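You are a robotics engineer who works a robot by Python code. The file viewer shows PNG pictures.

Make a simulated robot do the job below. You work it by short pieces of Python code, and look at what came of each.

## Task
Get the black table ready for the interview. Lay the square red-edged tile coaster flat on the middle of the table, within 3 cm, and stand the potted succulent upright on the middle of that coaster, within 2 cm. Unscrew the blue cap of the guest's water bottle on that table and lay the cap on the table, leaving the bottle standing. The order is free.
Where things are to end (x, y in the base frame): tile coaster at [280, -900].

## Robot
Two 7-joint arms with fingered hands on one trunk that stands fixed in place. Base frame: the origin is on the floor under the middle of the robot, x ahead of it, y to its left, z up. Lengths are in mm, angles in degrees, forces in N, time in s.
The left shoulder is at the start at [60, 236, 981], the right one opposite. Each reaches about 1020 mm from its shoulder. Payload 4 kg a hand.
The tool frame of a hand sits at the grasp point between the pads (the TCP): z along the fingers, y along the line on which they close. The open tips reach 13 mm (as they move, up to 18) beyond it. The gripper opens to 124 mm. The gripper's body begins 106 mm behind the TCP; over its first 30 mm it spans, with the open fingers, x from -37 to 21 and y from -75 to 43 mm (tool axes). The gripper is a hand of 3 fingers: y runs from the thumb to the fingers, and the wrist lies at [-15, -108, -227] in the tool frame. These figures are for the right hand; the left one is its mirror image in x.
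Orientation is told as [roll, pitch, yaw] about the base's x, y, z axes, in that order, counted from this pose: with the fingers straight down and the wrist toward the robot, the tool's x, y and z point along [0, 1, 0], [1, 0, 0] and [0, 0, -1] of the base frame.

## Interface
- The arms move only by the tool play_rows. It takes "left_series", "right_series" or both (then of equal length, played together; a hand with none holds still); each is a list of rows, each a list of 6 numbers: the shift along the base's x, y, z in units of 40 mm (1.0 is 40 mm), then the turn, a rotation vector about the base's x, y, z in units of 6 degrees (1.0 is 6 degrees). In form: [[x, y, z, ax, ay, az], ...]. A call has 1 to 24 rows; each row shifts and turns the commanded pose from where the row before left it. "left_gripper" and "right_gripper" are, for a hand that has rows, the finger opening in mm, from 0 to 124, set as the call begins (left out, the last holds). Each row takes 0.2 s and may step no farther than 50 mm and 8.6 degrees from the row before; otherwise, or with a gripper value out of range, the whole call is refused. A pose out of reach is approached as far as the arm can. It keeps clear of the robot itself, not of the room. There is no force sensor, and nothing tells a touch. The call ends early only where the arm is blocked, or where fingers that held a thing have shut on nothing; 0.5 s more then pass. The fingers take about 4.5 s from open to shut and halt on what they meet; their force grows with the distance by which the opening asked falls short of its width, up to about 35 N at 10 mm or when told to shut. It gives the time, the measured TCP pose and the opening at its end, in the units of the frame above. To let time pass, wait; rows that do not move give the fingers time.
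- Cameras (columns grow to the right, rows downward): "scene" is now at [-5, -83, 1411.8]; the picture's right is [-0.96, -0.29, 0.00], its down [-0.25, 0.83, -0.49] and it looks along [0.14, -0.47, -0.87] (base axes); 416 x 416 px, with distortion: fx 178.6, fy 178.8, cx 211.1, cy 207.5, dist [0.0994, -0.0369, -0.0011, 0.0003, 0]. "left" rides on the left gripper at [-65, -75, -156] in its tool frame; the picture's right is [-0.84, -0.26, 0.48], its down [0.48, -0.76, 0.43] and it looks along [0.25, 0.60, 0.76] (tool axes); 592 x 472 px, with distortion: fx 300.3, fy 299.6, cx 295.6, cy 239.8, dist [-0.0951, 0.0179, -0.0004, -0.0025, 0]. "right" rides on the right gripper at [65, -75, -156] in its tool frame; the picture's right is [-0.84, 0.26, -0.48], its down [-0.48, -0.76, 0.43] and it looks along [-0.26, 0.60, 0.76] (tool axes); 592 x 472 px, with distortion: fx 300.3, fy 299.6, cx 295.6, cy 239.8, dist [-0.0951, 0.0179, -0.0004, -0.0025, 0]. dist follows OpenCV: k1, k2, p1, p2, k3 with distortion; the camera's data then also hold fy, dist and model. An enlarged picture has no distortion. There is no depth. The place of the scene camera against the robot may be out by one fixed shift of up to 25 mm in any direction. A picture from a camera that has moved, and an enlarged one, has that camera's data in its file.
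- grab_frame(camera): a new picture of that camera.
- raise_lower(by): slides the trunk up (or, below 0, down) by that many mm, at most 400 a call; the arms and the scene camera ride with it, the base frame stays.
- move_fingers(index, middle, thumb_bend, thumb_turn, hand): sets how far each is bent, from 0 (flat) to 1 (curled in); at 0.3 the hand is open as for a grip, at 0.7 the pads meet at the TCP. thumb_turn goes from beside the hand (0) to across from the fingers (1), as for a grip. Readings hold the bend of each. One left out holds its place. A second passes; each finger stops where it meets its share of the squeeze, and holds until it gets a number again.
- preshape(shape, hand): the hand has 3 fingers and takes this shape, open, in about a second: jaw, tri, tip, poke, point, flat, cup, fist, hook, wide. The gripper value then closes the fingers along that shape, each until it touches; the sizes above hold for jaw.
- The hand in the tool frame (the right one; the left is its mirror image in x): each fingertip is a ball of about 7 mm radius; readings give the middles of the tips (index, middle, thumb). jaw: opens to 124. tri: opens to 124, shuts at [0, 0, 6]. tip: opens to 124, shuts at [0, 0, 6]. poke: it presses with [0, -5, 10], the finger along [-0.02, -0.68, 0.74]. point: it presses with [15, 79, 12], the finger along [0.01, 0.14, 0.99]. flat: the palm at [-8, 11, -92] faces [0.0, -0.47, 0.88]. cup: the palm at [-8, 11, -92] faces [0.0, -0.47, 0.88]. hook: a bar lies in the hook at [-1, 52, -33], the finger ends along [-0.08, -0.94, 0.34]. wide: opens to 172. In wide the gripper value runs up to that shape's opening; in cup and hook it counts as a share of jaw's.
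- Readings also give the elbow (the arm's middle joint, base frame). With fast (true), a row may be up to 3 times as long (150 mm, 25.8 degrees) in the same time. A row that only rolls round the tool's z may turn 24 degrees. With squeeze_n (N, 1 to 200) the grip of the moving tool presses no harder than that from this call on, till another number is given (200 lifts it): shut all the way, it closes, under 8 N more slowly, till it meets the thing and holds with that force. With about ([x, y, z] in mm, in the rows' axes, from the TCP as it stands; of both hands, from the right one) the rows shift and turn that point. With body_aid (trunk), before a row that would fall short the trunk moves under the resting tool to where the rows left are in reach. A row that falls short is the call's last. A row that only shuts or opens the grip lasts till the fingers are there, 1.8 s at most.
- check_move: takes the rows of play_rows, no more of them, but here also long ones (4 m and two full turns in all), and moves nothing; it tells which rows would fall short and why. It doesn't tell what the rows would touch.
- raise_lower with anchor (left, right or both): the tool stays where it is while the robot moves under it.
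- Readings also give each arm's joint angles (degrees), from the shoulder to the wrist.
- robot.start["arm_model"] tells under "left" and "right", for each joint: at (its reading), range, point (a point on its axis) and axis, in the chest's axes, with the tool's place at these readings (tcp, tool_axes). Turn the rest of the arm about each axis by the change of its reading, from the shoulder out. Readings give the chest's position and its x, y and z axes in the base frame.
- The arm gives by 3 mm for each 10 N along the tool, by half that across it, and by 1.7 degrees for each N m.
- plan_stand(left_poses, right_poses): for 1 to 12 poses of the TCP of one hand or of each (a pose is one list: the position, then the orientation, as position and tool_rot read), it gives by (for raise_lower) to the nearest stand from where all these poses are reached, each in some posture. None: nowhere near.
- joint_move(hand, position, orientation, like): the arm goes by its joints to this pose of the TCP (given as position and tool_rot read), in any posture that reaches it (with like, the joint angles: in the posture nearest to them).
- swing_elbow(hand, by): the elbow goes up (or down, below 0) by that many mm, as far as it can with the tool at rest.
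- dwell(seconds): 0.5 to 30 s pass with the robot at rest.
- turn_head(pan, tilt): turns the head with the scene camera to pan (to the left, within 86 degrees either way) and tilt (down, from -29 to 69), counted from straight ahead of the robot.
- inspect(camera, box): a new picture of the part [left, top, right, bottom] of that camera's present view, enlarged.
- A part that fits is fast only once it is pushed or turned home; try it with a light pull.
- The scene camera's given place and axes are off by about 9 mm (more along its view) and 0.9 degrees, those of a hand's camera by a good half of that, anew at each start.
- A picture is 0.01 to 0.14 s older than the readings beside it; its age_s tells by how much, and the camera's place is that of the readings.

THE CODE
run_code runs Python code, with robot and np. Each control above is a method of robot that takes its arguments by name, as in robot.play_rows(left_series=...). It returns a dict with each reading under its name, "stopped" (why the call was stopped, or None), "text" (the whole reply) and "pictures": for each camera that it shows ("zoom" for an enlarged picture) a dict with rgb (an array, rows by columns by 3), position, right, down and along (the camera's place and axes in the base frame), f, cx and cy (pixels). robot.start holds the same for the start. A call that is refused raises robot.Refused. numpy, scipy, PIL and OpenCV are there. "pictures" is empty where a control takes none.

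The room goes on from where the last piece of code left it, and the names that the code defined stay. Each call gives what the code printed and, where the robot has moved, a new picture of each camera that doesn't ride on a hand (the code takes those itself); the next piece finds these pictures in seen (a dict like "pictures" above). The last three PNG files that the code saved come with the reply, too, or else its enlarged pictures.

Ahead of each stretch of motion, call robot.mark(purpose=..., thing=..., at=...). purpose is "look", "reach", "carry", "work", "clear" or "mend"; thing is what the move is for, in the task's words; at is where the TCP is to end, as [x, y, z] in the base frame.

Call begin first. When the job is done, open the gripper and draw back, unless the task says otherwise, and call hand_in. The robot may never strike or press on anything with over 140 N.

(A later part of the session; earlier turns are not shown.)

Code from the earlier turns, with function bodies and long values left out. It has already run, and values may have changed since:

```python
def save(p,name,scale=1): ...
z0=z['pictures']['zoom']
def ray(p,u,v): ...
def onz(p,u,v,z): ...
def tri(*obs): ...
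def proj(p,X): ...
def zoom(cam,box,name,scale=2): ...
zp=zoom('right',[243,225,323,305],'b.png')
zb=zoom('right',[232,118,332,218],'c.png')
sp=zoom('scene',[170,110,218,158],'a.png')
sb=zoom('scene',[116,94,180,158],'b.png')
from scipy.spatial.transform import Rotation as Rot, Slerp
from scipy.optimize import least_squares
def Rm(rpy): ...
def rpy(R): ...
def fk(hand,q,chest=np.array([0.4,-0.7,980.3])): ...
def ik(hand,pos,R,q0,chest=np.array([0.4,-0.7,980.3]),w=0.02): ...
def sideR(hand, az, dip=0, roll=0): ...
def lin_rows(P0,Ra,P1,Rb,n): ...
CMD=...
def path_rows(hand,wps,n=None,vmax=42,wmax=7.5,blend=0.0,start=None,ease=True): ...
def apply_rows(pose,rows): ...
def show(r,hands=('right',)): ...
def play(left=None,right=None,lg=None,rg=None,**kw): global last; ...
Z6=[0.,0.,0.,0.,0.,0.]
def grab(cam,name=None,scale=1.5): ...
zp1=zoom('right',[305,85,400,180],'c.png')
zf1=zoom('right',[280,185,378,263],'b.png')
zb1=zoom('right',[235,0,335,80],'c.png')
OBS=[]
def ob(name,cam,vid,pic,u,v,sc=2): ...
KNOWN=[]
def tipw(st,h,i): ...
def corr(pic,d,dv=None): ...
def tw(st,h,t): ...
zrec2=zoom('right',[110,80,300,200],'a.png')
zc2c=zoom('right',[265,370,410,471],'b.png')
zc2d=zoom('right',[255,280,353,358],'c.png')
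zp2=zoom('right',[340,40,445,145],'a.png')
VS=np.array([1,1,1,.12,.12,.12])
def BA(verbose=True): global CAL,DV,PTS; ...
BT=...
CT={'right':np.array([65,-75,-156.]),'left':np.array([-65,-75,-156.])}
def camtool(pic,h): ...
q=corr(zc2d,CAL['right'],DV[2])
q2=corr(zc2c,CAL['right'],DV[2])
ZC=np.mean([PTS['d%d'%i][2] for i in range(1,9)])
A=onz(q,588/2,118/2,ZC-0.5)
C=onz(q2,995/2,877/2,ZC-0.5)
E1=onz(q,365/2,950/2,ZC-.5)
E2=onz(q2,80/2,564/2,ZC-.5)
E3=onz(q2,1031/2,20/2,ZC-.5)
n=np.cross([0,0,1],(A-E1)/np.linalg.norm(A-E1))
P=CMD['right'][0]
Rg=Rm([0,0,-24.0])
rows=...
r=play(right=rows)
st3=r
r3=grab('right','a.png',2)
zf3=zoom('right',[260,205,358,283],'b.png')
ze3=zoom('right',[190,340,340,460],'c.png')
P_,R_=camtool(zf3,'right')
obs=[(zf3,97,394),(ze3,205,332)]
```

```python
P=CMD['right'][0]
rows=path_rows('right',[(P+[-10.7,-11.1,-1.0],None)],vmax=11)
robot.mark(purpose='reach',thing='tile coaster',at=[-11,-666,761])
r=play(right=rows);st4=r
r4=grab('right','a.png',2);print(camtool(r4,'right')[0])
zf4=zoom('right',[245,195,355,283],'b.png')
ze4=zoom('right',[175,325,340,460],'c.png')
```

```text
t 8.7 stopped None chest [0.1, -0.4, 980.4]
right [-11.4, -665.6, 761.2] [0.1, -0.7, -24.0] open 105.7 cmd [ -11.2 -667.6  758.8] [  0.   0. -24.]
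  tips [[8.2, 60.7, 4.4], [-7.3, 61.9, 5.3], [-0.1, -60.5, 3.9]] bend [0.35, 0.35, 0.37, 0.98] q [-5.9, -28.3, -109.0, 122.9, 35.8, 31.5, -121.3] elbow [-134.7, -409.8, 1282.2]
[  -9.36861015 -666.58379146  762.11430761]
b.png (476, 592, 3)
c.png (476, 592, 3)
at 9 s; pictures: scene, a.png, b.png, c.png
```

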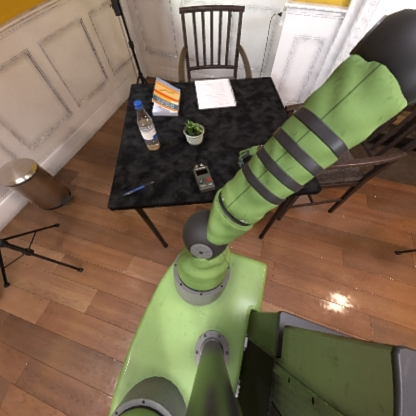

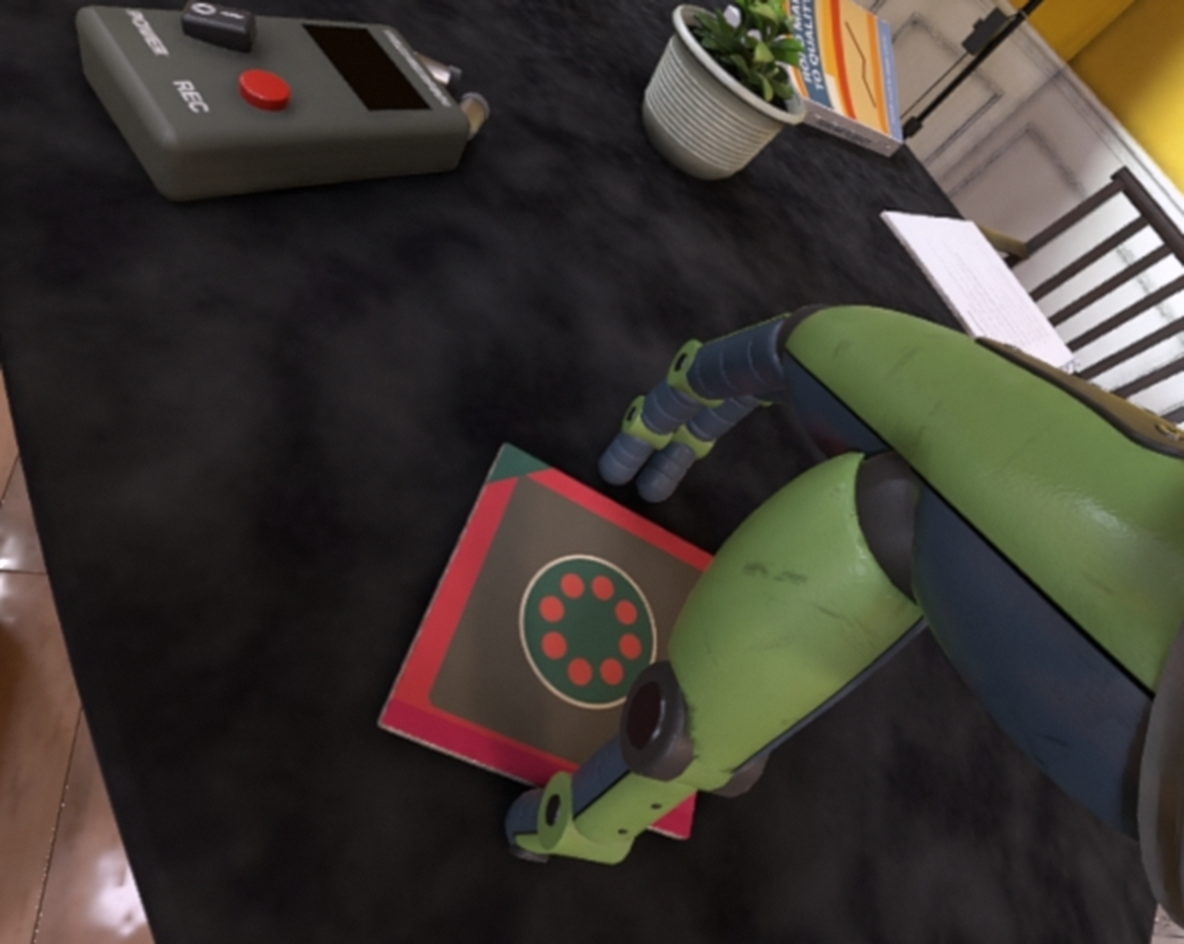

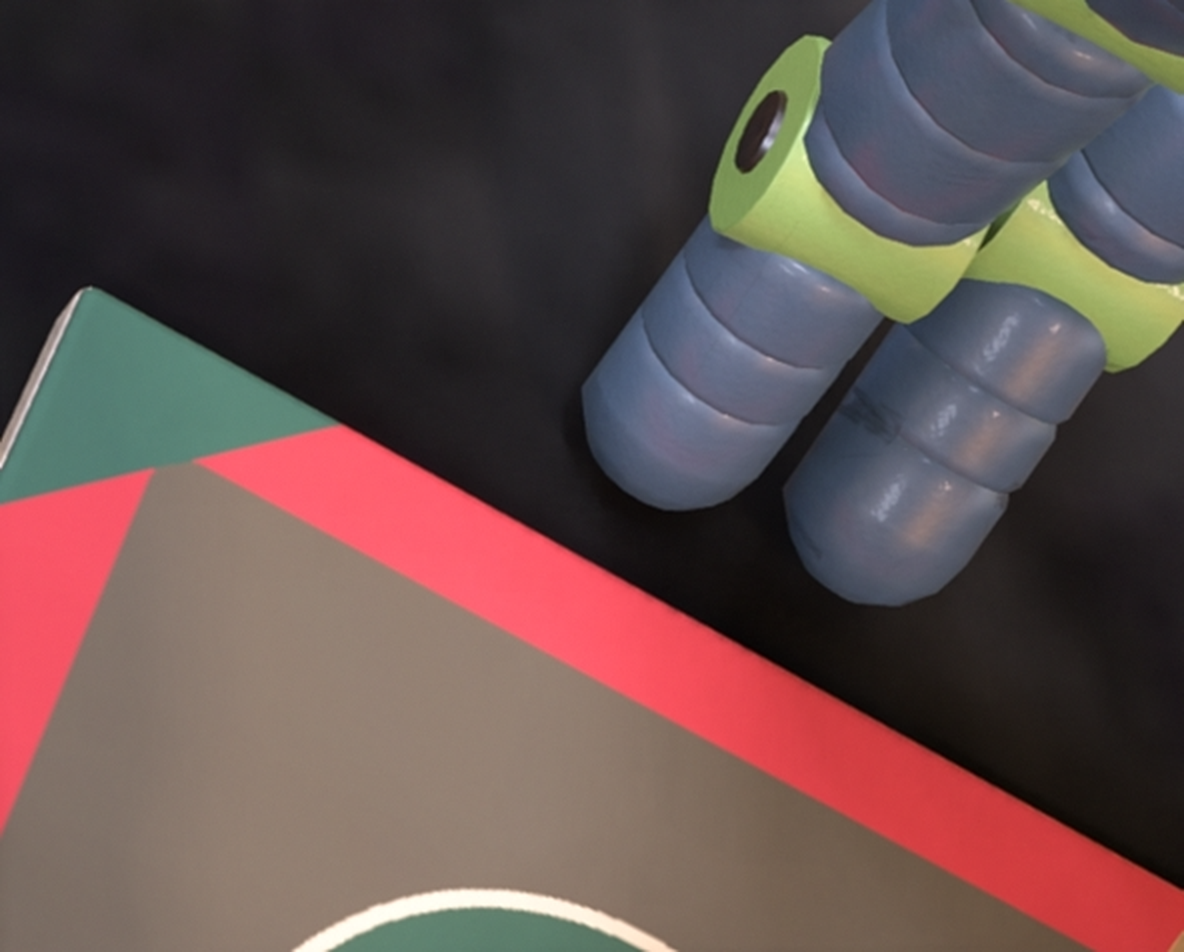

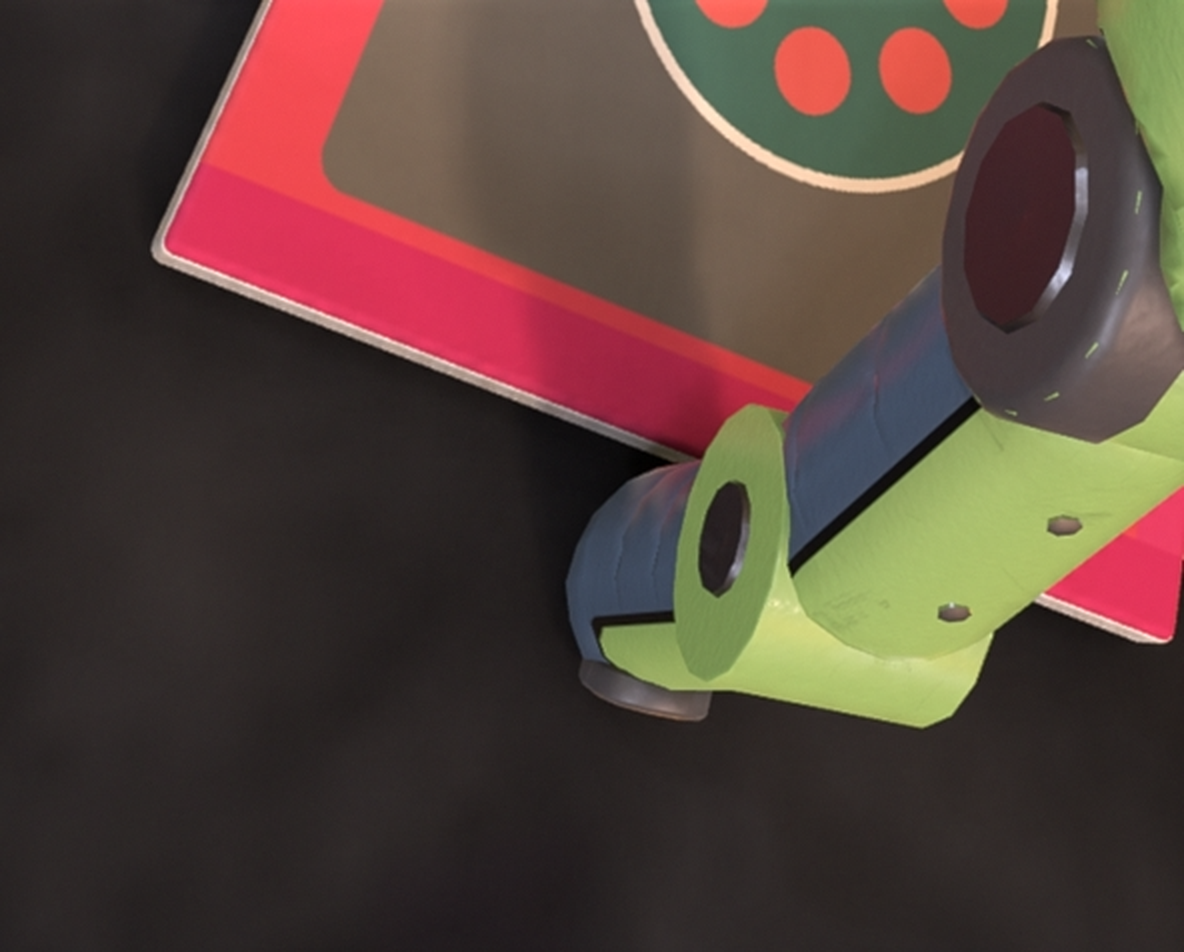

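```python
r=play(right=[Z6],rg=84,squeeze_n=18);st5=r
r5=grab('right','a.png',2);print(camtool(r5,'right')[0])
zf5=zoom('right',[245,195,355,283],'b.png')
ze5=zoom('right',[175,325,340,460],'c.png')
```

```text
t 9.9 stopped None chest [0.0, -0.3, 980.4]
right [-11.6, -665.5, 763.4] [0.2, -0.1, -24.0] open 93.7 cmd [ -11.2 -667.6  758.8] [  0.   0. -24.]
  tips [[8.0, 53.1, 5.4], [-8.8, 53.2, 4.8], [-0.1, -55.5, 6.0]] bend [0.41, 0.4, 0.38, 0.99] q [-6.1, -27.7, -109.3, 122.8, 35.6, 31.7, -120.8] elbow [-131.6, -408.9, 1285.0]
[ -12.16988154 -665.85495927  761.74194731]
b.png (476, 592, 3)
c.png (476, 592, 3)
at 10 s; pictures: scene, a.png, b.png, c.png
```

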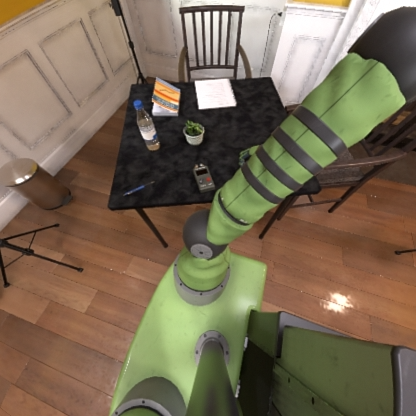

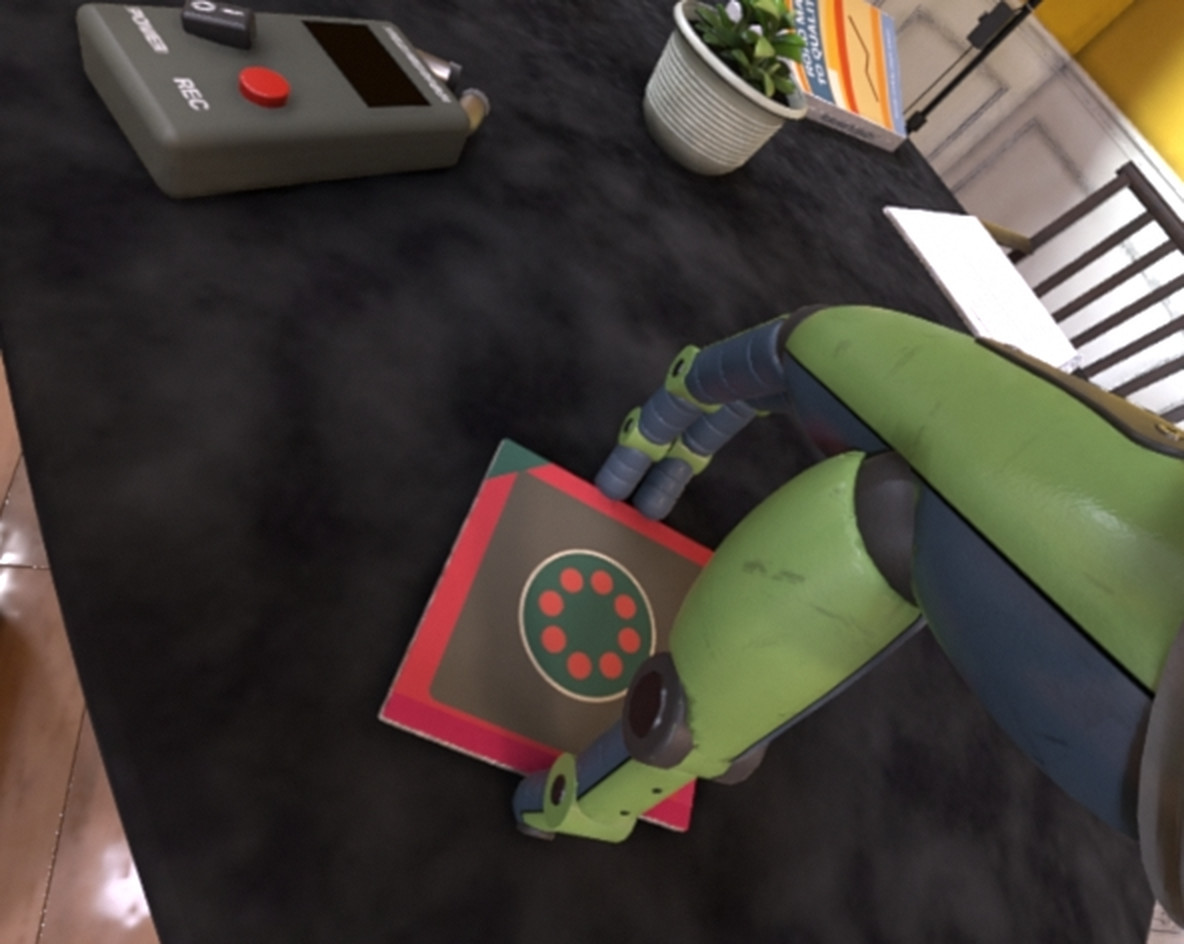

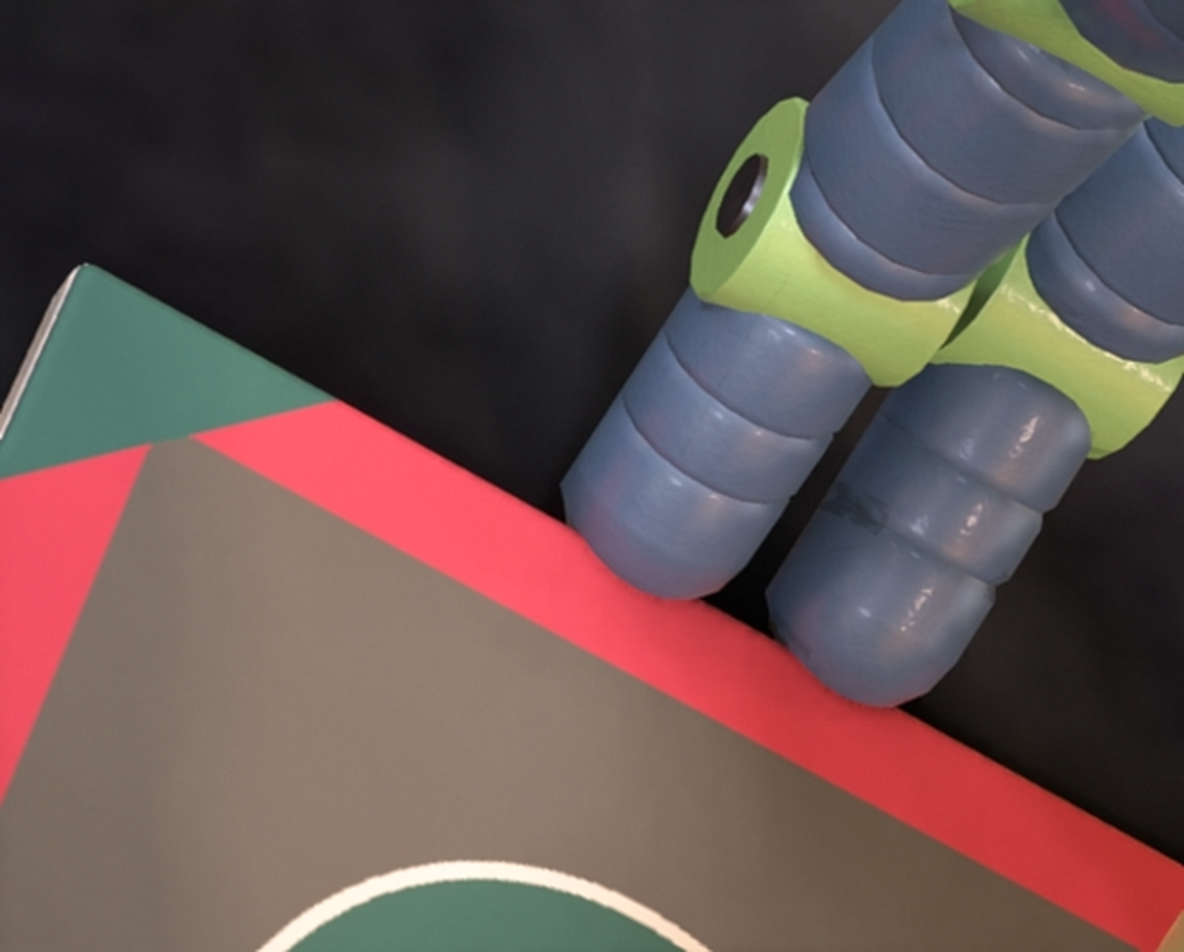

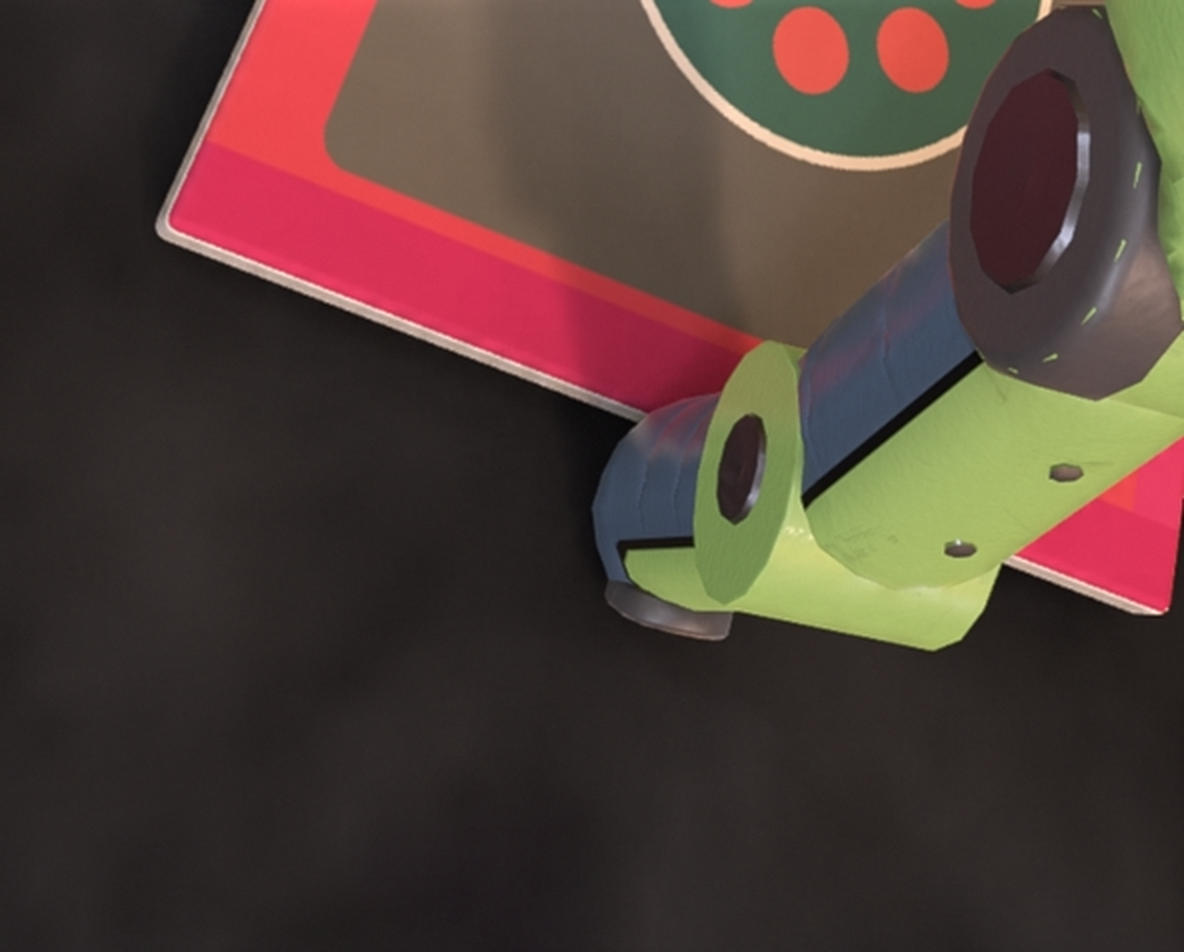

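```python
def C_(pic,cam,vid=None): return corr(pic,CAL[cam],DV.get(vid))
rimobs=[(C_(zp,'right',0),[(371,400),(400,295),(480,220),(590,197),(690,222),(860,390),(890,510),(868,620),(790,712)]),
 (C_(zp1,'right',1),[(382,300),(400,235),(480,188),(570,200),(915,540),(930,620),(890,712),(830,735)]),
 (C_(zp2,'right',2),[(407,250),(430,195),(470,178),(540,190),(895,545),(914,620),(890,682),(840,696)]),
 (C_(sp,'scene',100),[(238,355),(255,300),(430,231),(540,262),(594,350),(580,400),(250,398)])]
def f(x):
    return [np.linalg.norm(onz(q,u/2,v/2,x[2])[:2]-x[:2])-x[3] for q,pts in rimobs for u,v in pts]
rr=least_squares(f,[300,-770,820,45]);print(rr.x,rr.fun.round(1));POT=rr.x
# pot body silhouettes: distance of ray to the axis, and height
def axd(q,u,v,c):
    o,d=ray(q,u/2,v/2);t=((c-o[:2])@d[:2])/(d[:2]@d[:2]);X=o+t*d;return np.linalg.norm(X[:2]-c),X[2]
for u,v in [(408,297),(350,375),(300,455),(262,525),(243,610),(803,700),(740,760),(670,810),(605,855),(540,878)]: print(np.round(axd(C_(zp2,'right',2),u,v,POT[:2]),1))
bo=[(C_(zb,'right',0),[(440,443),(400,510),(680,590),(620,660)]),(C_(zb1,'right',1),[(450,45),(400,180),(930,220),(830,410)]),(C_(sb,'scene',100),[(312,480),(345,555),(500,440),(522,515)])]
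def f(x): return [axd(q,u,v,x[:2])[0]-x[2] for q,pts in bo for u,v in pts]
rr=least_squares(f,[500,-680,32]);print(rr.x,rr.fun.round(1),[round(axd(q,u,v,rr.x[:2])[1]) for q,pts in bo for u,v in pts]);BOT=rr.x
q=C_(z0,'scene',100)
for n,(u,v) in dict(b1=(137,140),b2=(201,140),b3=(208,80),n1=(255,123),n2=(343,117),n3=(333,48),n4=(245,54),t=(84,65),t2=(20,380)).items(): print(n,onz(q,u,v,750).round(0))
q=C_(seen['scene'],'scene',100)
cs=np.array([onz(q,u,v,750) for u,v in[(108,208),(131,83),(270,77),(321,191)]]);print(cs,cs.mean(0))
```

```text
[ 312.87883644 -779.34612057  814.83789871   50.44913508] [-0.5 -0.3 -0.5 -0.4 -0.4  0.1 -0.  -0.5 -0.2  0.4 -0.5 -0.4  0.2  0.6 -0.1 -0.5  0.2  1.5 -0.7 -0.4  1.3  1.  -0.5 -0.5  1.5 -0.1  0.6 -0.2 -0.7 -0.7  0.8
 -0. ]
[ 43.2 803.3]
[ 42.9 789.8]
[ 41.4 776.1]
[ 39.3 764. ]
[ 33.1 751.4]
[ 42.8 802.8]
[ 42.9 790.4]
[ 41.1 777.5]
[ 39.1 765.1]
[ 34.4 754.4]
[ 500.14420371 -680.36473436   32.80512333] [ 0.4 -0.3  0.6 -0.2  0.3 -0.1 -0.  -0.1  0.4 -0.8  0.  -0.3] [841, 816, 851, 820, 832, 814, 850, 823, 843, 810, 840, 808]
b1 [ 606. -895.  750.]
b2 [ 474. -939.  750.]
b3 [  548. -1157.   750.]
n1 [  382. -1033.   750.]
n2 [  200. -1117.   750.]
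n3 [  299. -1393.   750.]
n4 [  504. -1295.   750.]
t [  865. -1121.   750.]
t2 [ 508. -298.  750.]
[[  509.90423863  -298.97981661   750.        ]
 [  872.71783306 -1131.52961744   750.        ]
 [   47.03817526 -1484.36571324   750.        ]
 [ -310.21686194  -654.18862121   750.        ]] [ 279.86084625 -892.26594212  750.        ]
at 10 s; pictures: none, as the robot has not moved
```

```python
P=CMD['right'][0];Rd=Rm([0,0,-16])
a=path_rows('right',[(P+[0,0,14],None)],n=3,ease=False)
a=[[0,0,2/40,0,0,0],[0,0,5/40,0,0,0],[1/40,-1/40,9/40,0,0,0]]
b=path_rows('right',[([25,-710,795],Rm([0,0,-23])),([170,-866,795],Rm([0,0,-18])),([245,-891,785],Rd),([281,-901.5,770],Rd)],vmax=36,blend=1,start=apply_rows(CMD['right'],a))
rows=a+b
print(len(rows),robot.check_move(right_series=rows)['text'])
robot.mark(purpose='carry',thing='tile coaster',at=[281,-900,762])
r=play(right=rows);st6=r
r6=grab('right','a.png',2);print(camtool(r6,'right')[0])
```

```text
16 every row is in reach
right fingertips at the last pose, as now bent (base frame): [[334.0, -907.0, 766.0], [329.0, -923.0, 766.0], [228.0, -885.0, 765.0]]
t 11.7 stopped stopped in row 7 (right hand): the held thing left the tool; the commanded pose is now the measured one chest [0.3, -1.2, 980.5]
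right [40.2, -726.9, 795.7] [0.2, 0.3, -22.5] open 84.9 cmd [ 281.  -901.5  770. ] [  0.   0. -16.]
  tips [[8.3, 49.2, 5.8], [-9.4, 48.9, 5.4], [-0.1, -50.1, 5.1]] bend [0.43, 0.43, 0.43, 0.99] q [-16.9, -22.9, -111.7, 114.8, 34.3, 34.7, -110.2] elbow [-91.2, -438.6, 1289.7]
time_s: 11.7
left_position: [509.8, -105.0, 1111.8]
left_tool_rot: [0.2, 0.0, -0.1]
left_opening: 123.9
left_shape: jaw
left_bend: [0.3, 0.3, 0.3, 0.98]
left_fingertips: [[-8.4, 68.7, 5.3], [8.6, 68.5, 5.5], [-0.4, -69.3, 1.9]]
left_joint angles: [-48.9, 23.4, 3.1, 91.9, -47.7, 62.8, 66.9]
left_elbow: [183.4, 218.1, 1361.7]
right_position: [40.2, -726.9, 795.7]
right_tool_rot: [0.2, 0.3, -22.5]
right_opening: 84.9
right_shape: jaw
right_bend: [0.43, 0.43, 0.43, 0.99]
right_fingertips: [[8.3, 49.2, 5.8], [-9.4, 48.9, 5.4], [-0.1, -50.1, 5.1]]
right_joint angles: [-16.9, -22.9, -111.7, 114.8, 34.3, 34.7, -110.2]
right_elbow: [-91.2, -438.6, 1289.7]
right joints allow a turn about the tool's z of: [360.0, -160.0]
trunk travel left (down, up): [-344.0, 246.0]
chest position: [0.3, -1.2, 980.5]
chest axes: [[1.0, -0.0002, -0.0004], [0.0002, 1.0, 0.0017], [0.0004, -0.0017, 1.0]]
head pan, tilt: [-73.4, 60.4]
stopped in row 7 (right hand): the held thing left the tool; the commanded pose is now the measured one
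[  39.6104222  -725.19330839  796.29617811]
at 12 s; pictures: scene, a.png
```

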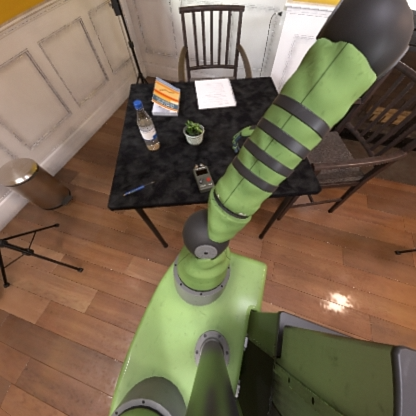

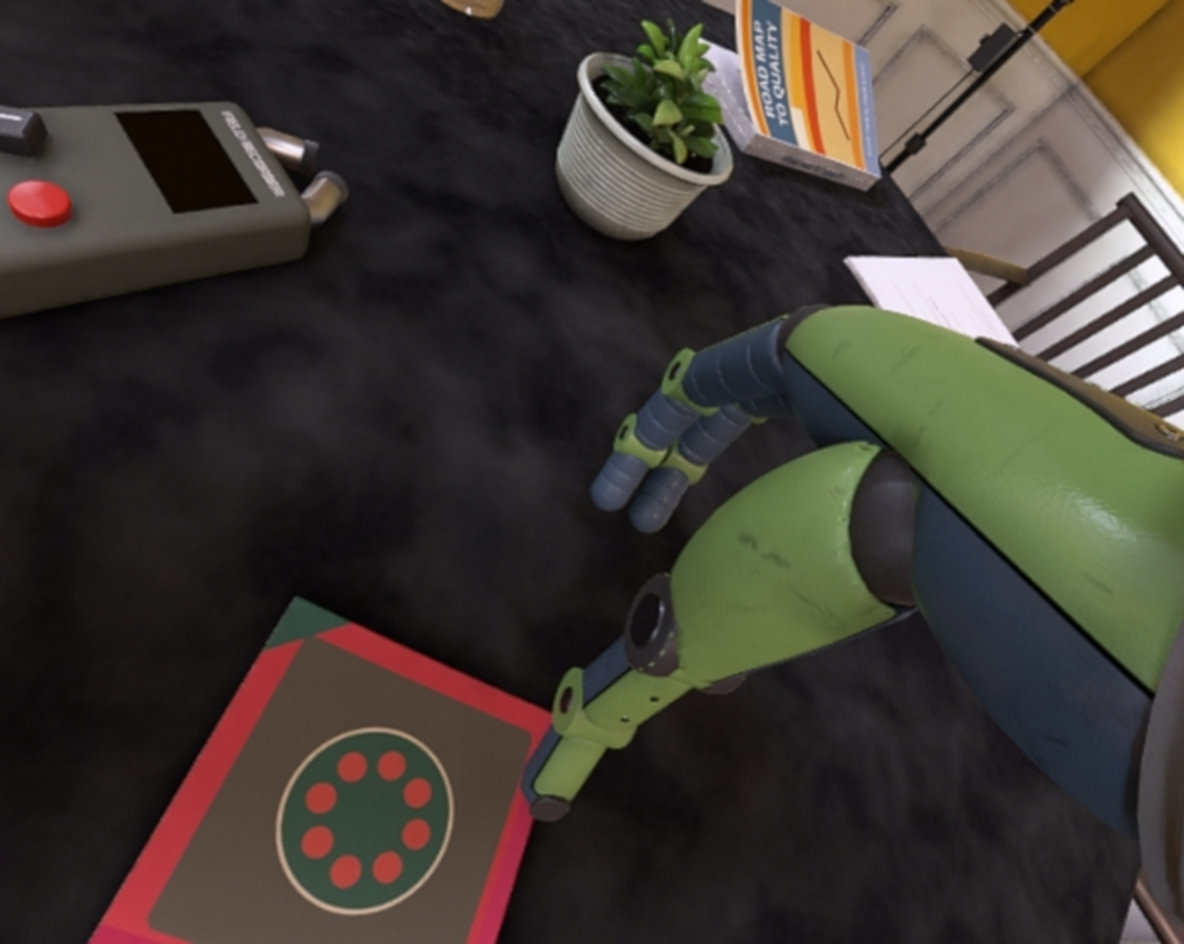

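```python
CMD['right']=[np.array(st6['right_position'],float),Rm(st6['right_tool_rot'])]
zc6=zoom('right',[60,290,290,471],'a.png')
zrec6=zoom('right',[0,30,180,160],'b.png')
zp6=zoom('right',[265,0,385,125],'c.png')
```

```text
a.png (476, 592, 3)
b.png (476, 592, 3)
c.png (476, 592, 3)
at 12 s; pictures: a.png, b.png, c.png
```

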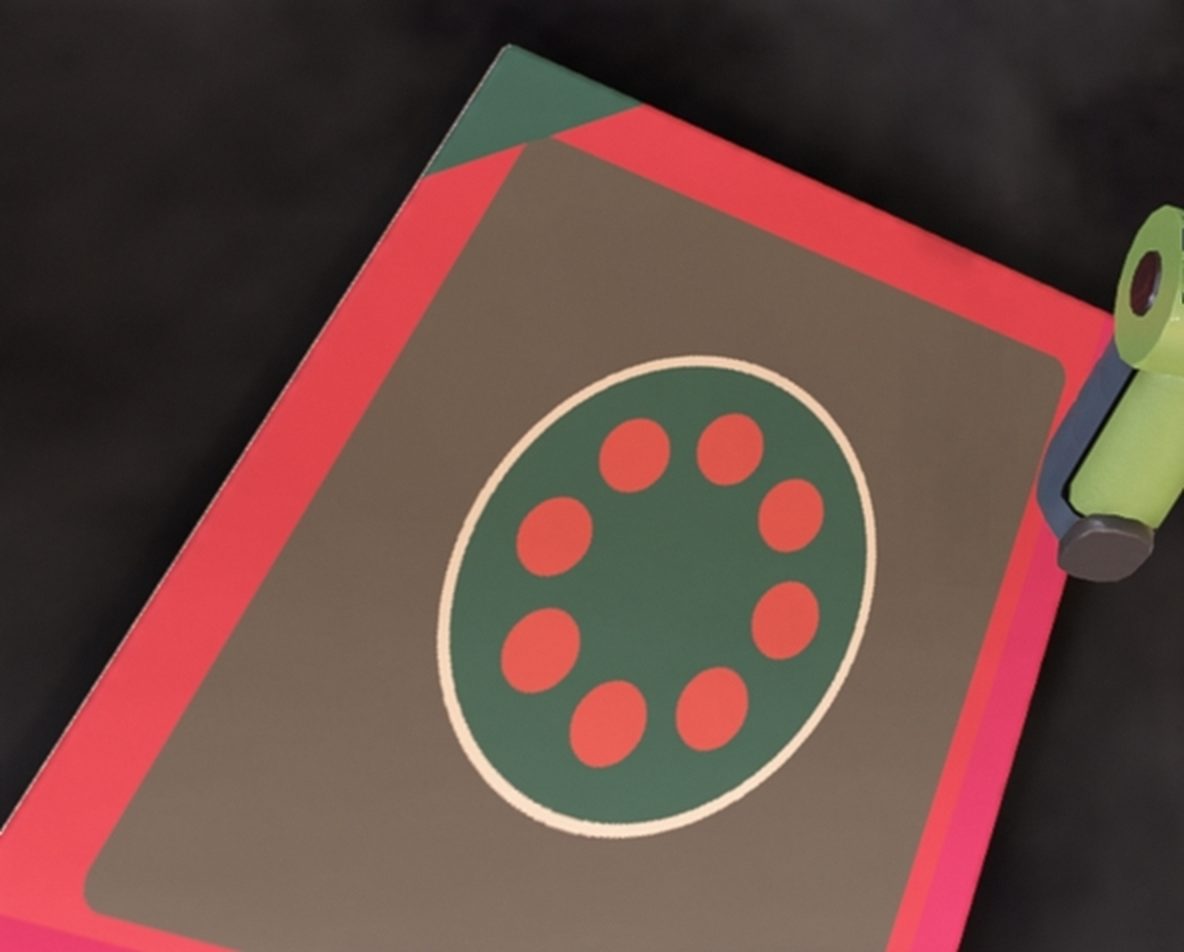

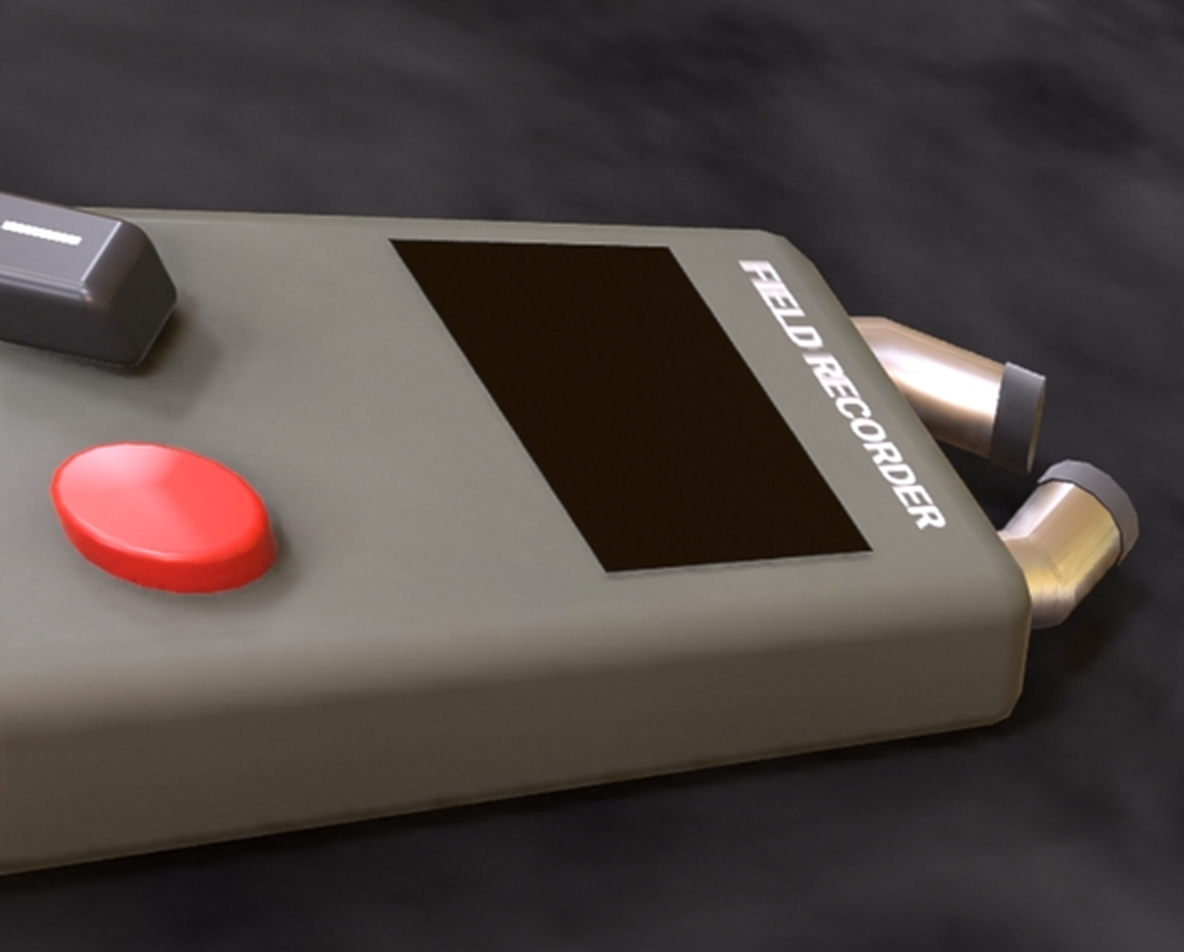

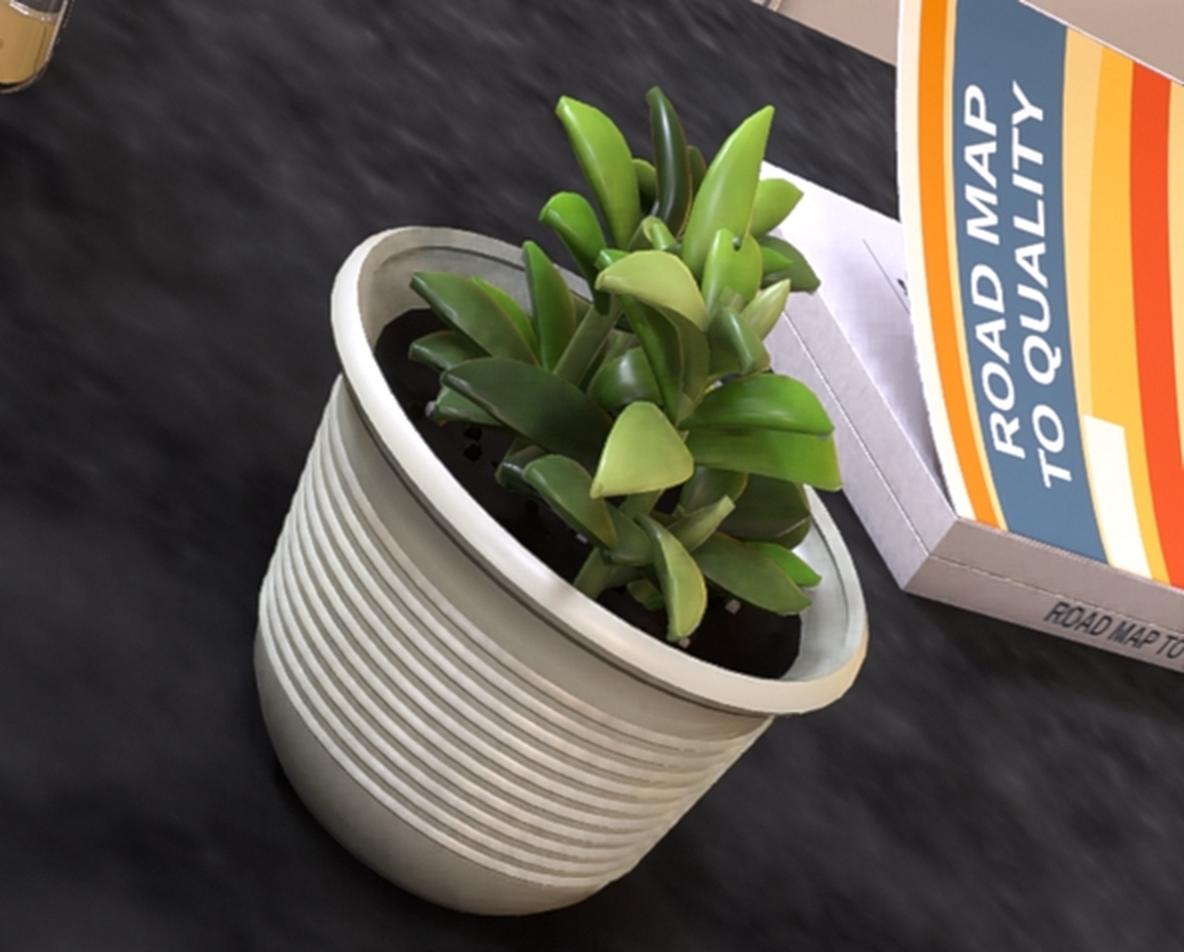

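```python
for n,a in [('r1',(388,239)),('r2',(668,247)),('r3',(873,550)),('r4',(606,572))]: ob(n,'right',6,zrec6,*a)
for n,a in [('leaf1',(592,496)),('leaf2',(595,286)),('leaf3',(772,107)),('leaf4',(653,87))]: ob(n,'right',6,zp6,*a)
BA(['cap','d1','r1'])
q=C_(zc6,'right',6)
D=np.array([onz(q,u/2,v/2,755.5) for u,v in [(634,455),(730,449),(790,515),(785,620),(712,709),(608,724),(540,650),(554,536)]])
D0=np.array([PTS['d%d'%i] for i in range(1,9)])
a=(D-D.mean(0))@[1,1j,0];b=(D0-D0.mean(0))@[1,1j,0];k=(a*b.conj()).sum()/(abs(b)**2).sum()
print(D.mean(0),abs(k),np.degrees(np.angle(k))-24.4)
print(onz(C_(r5,'right'),591/2,621/2,755.5))
```

```text
cost 12.121109380727752
[[-4.41 -1.95 -3.72 -0.13 -0.13 -0.05]
 [-7.18  2.35  9.33 -0.22 -0.46 -1.28]
 [-0.   -0.   -0.   -0.   -0.   -0.  ]]
[[1.01 1.04 3.73 0.23 0.22 0.26]
 [5.25 4.22 5.5  0.32 0.35 0.33]
 [3.   3.   4.   0.35 0.35 0.35]]
{0: array([-0.9, -0.1, -0. ,  0. ,  0.1,  0.1]), 1: array([ 1.1, -0.1,  0.5, -0. , -0. , -0.1]), 2: array([ 0.3, -0. , -0.2, -0.1, -0. , -0. ]), 6: array([-0.5,  0.2, -0.2,  0. ,  0. ,  0. ]), 100: array([ 0.,  0., -0.,  0.,  0.,  0.])}
cap [ 500.  -678.7  963.9] [3.1 2.7 3.6] [0.1 0.2]
d1 [  54.9 -604.4  755.7] [1.9 2.2 3.3] [0.1 0.1]
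r1 [ 217.  -550.9  776.8] [2.1 2.1 3.3] [0.9 0.3 0.6 0.4 0.4]
[ -11.47696024 -666.23088621  755.5       ] 1.003039563244276 -22.74568121058745
[ -10.61240421 -665.69932361  755.5       ]
at 12 s; pictures: none, as the robot has not moved
```

```python
Rg=Rm([0,0,-22.8])
a=path_rows('right',[([-11.0,-666.8,780],Rg)],vmax=22)
b=path_rows('right',[([-11.0,-666.8,761.2],Rg)],vmax=9,start=apply_rows(CMD['right'],a))
robot.mark(purpose='mend',thing='tile coaster',at=[-11,-666,762])
r=play(right=a+b,rg=111);st7=r
r7=grab('right','a.png',2);print(camtool(r7,'right')[0])
zf7=zoom('right',[245,195,355,283],'b.png')
ze7=zoom('right',[175,325,340,460],'c.png')
```

```text
t 14.1 stopped None chest [0.0, -0.6, 980.2]
right [-10.9, -664.3, 762.7] [0.0, -0.1, -22.6] open 109.7 cmd [ -11.  -666.8  761.2] [  0.    0.  -22.8]
  tips [[8.1, 62.2, 4.9], [-9.2, 63.3, 3.7], [-0.7, -63.1, 4.1]] bend [0.35, 0.34, 0.35, 0.98] q [-6.1, -28.0, -109.1, 122.7, 34.5, 32.1, -121.1] elbow [-135.2, -410.0, 1284.7]
[ -11.05310462 -665.33468934  762.05534479]
b.png (476, 592, 3)
c.png (476, 592, 3)
at 14 s; pictures: scene, a.png, b.png, c.png
```

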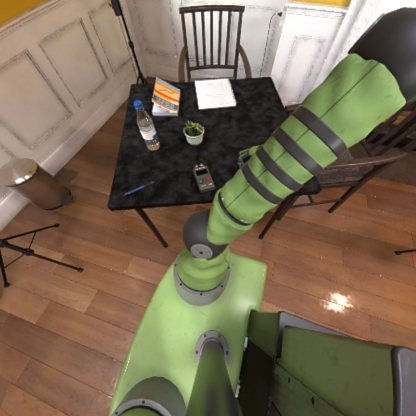

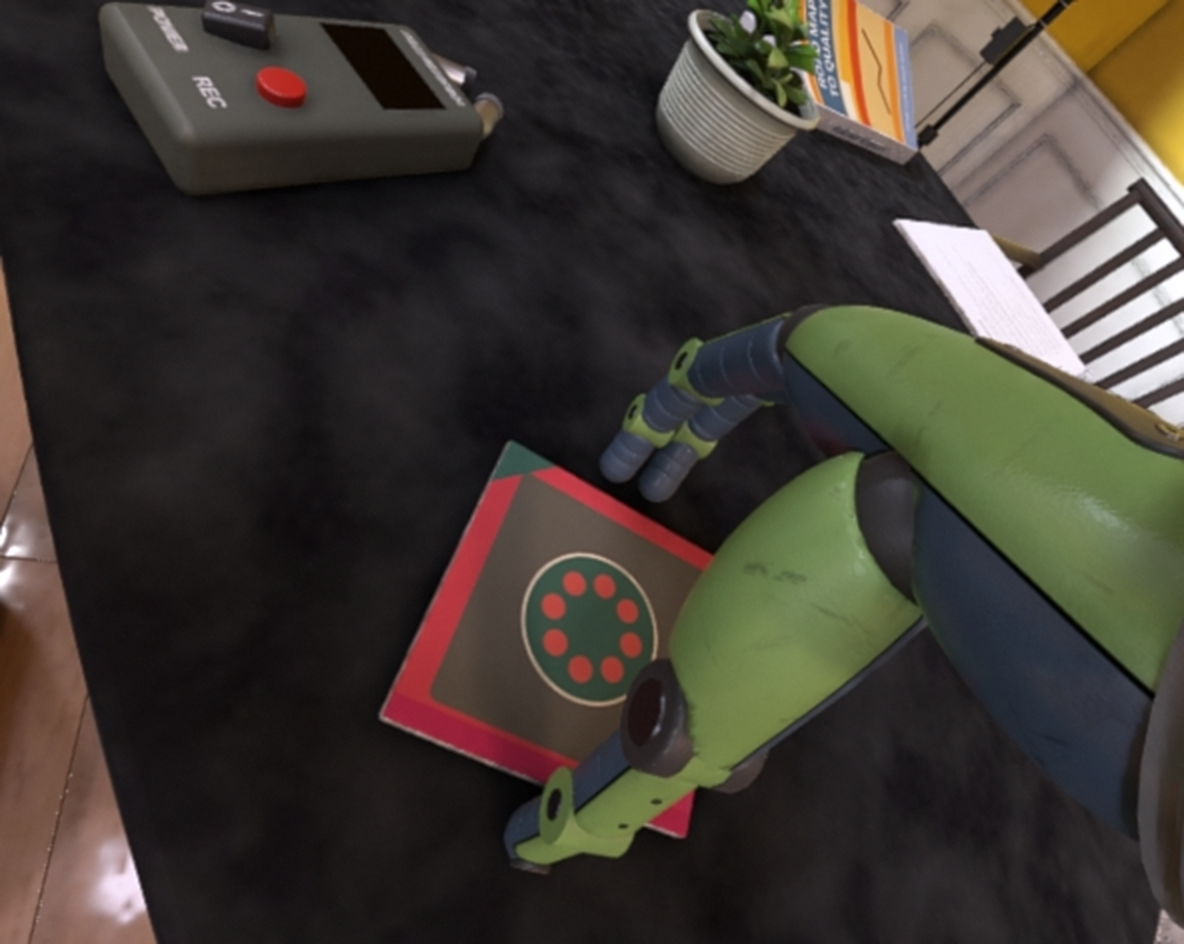

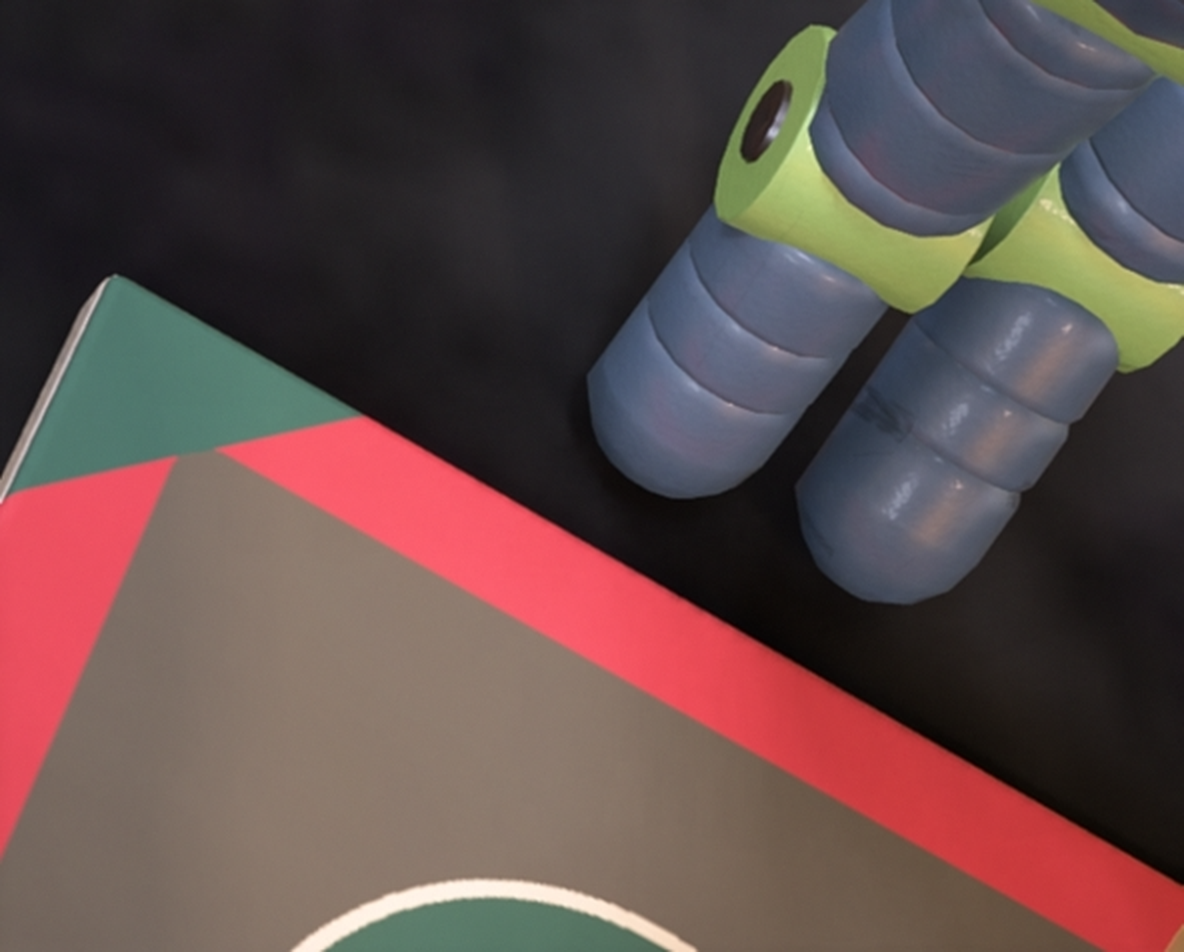

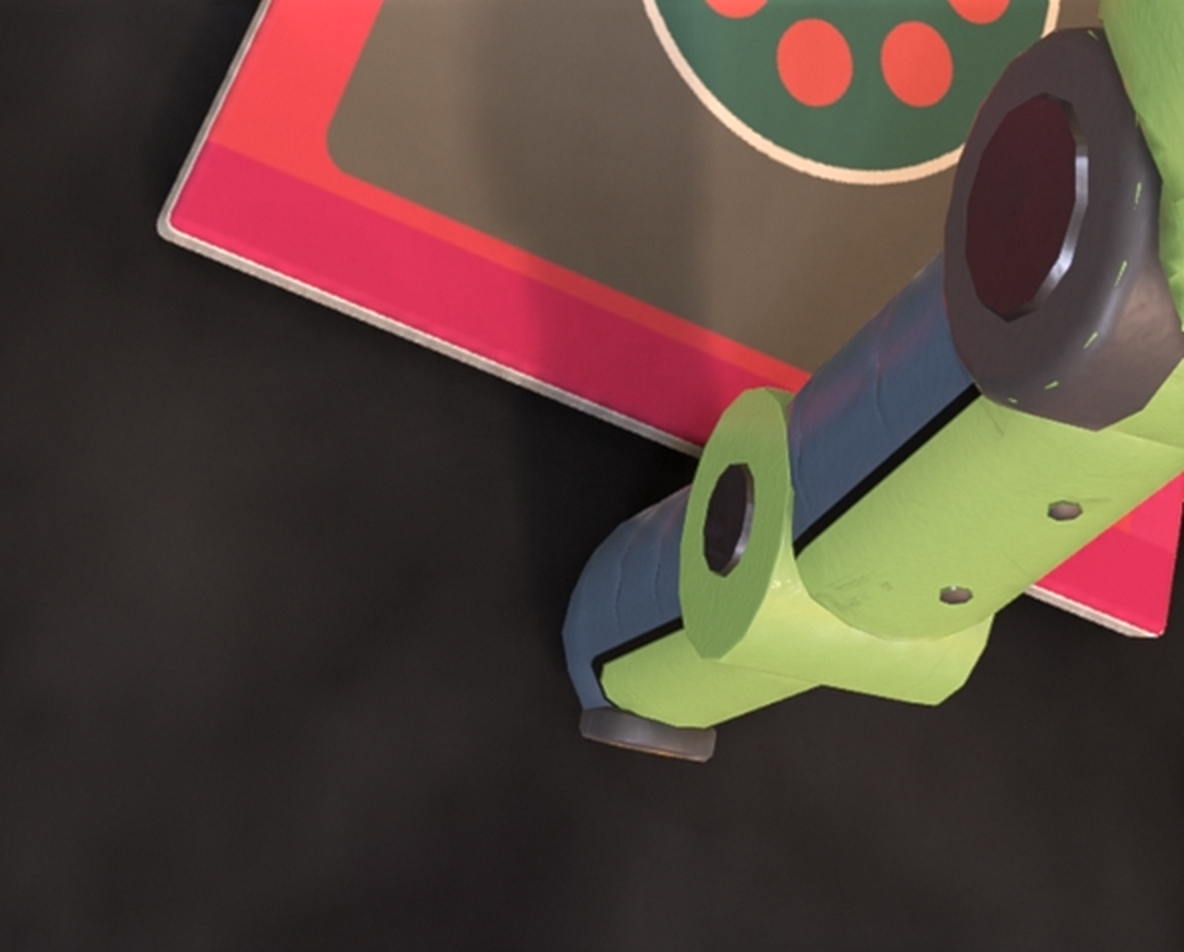

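```python
r=play(right=[Z6],rg=92,squeeze_n=6)
g=grab('right','b.png',1.5)
zs=CMD['right'][0][2]
if 93<r['right_opening']<100:
    rows=path_rows('right',[([125,-835,zs-0.3],Rm([0,0,-25])),([178,-871,zs-0.3],Rm([0,0,-22]))],vmax=26,blend=1)
    print(len(rows),robot.check_move(right_series=rows)['text'])
    robot.mark(purpose='carry',thing='tile coaster',at=[280,-900,762])
    r=play(right=rows);st8=r
    r8=grab('right','a.png',2);print(camtool(r8,'right')[0])
```

```text
t 15.6 stopped None chest [0.0, -0.5, 980.2]
right [-11.3, -665.2, 762.9] [0.1, 0.3, -22.6] open 94.0 cmd [ -11.  -666.8  761.2] [  0.    0.  -22.8]
  tips [[7.5, 52.3, 4.8], [-8.1, 55.1, 4.3], [-0.8, -55.3, 5.8]] bend [0.4, 0.39, 0.38, 0.99] q [-6.3, -27.6, -109.2, 122.6, 34.3, 32.2, -120.6] elbow [-130.4, -411.3, 1284.6]
13 every row is in reach
right fingertips at the last pose, as now bent (base frame): [[230.0, -882.0, 756.0], [225.0, -899.0, 757.0], [126.0, -849.0, 755.0]]
t 18.8 stopped None chest [-1.1, -1.3, 981.0]
right [175.9, -869.0, 762.5] [0.2, -0.1, -21.9] open 93.1 cmd [ 178.  -871.   760.9] [  0.   0. -22.]
  tips [[7.7, 52.7, 5.1], [-8.4, 54.6, 5.5], [0.5, -57.3, 4.9]] bend [0.41, 0.39, 0.41, 0.99] q [-56.5, -35.4, -128.6, 88.5, 10.2, 31.7, -78.3] elbow [-52.8, -554.0, 1193.5]
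[ 175.74726307 -867.81240544  762.0083702 ]
at 19 s; pictures: scene, b.png, a.png
```

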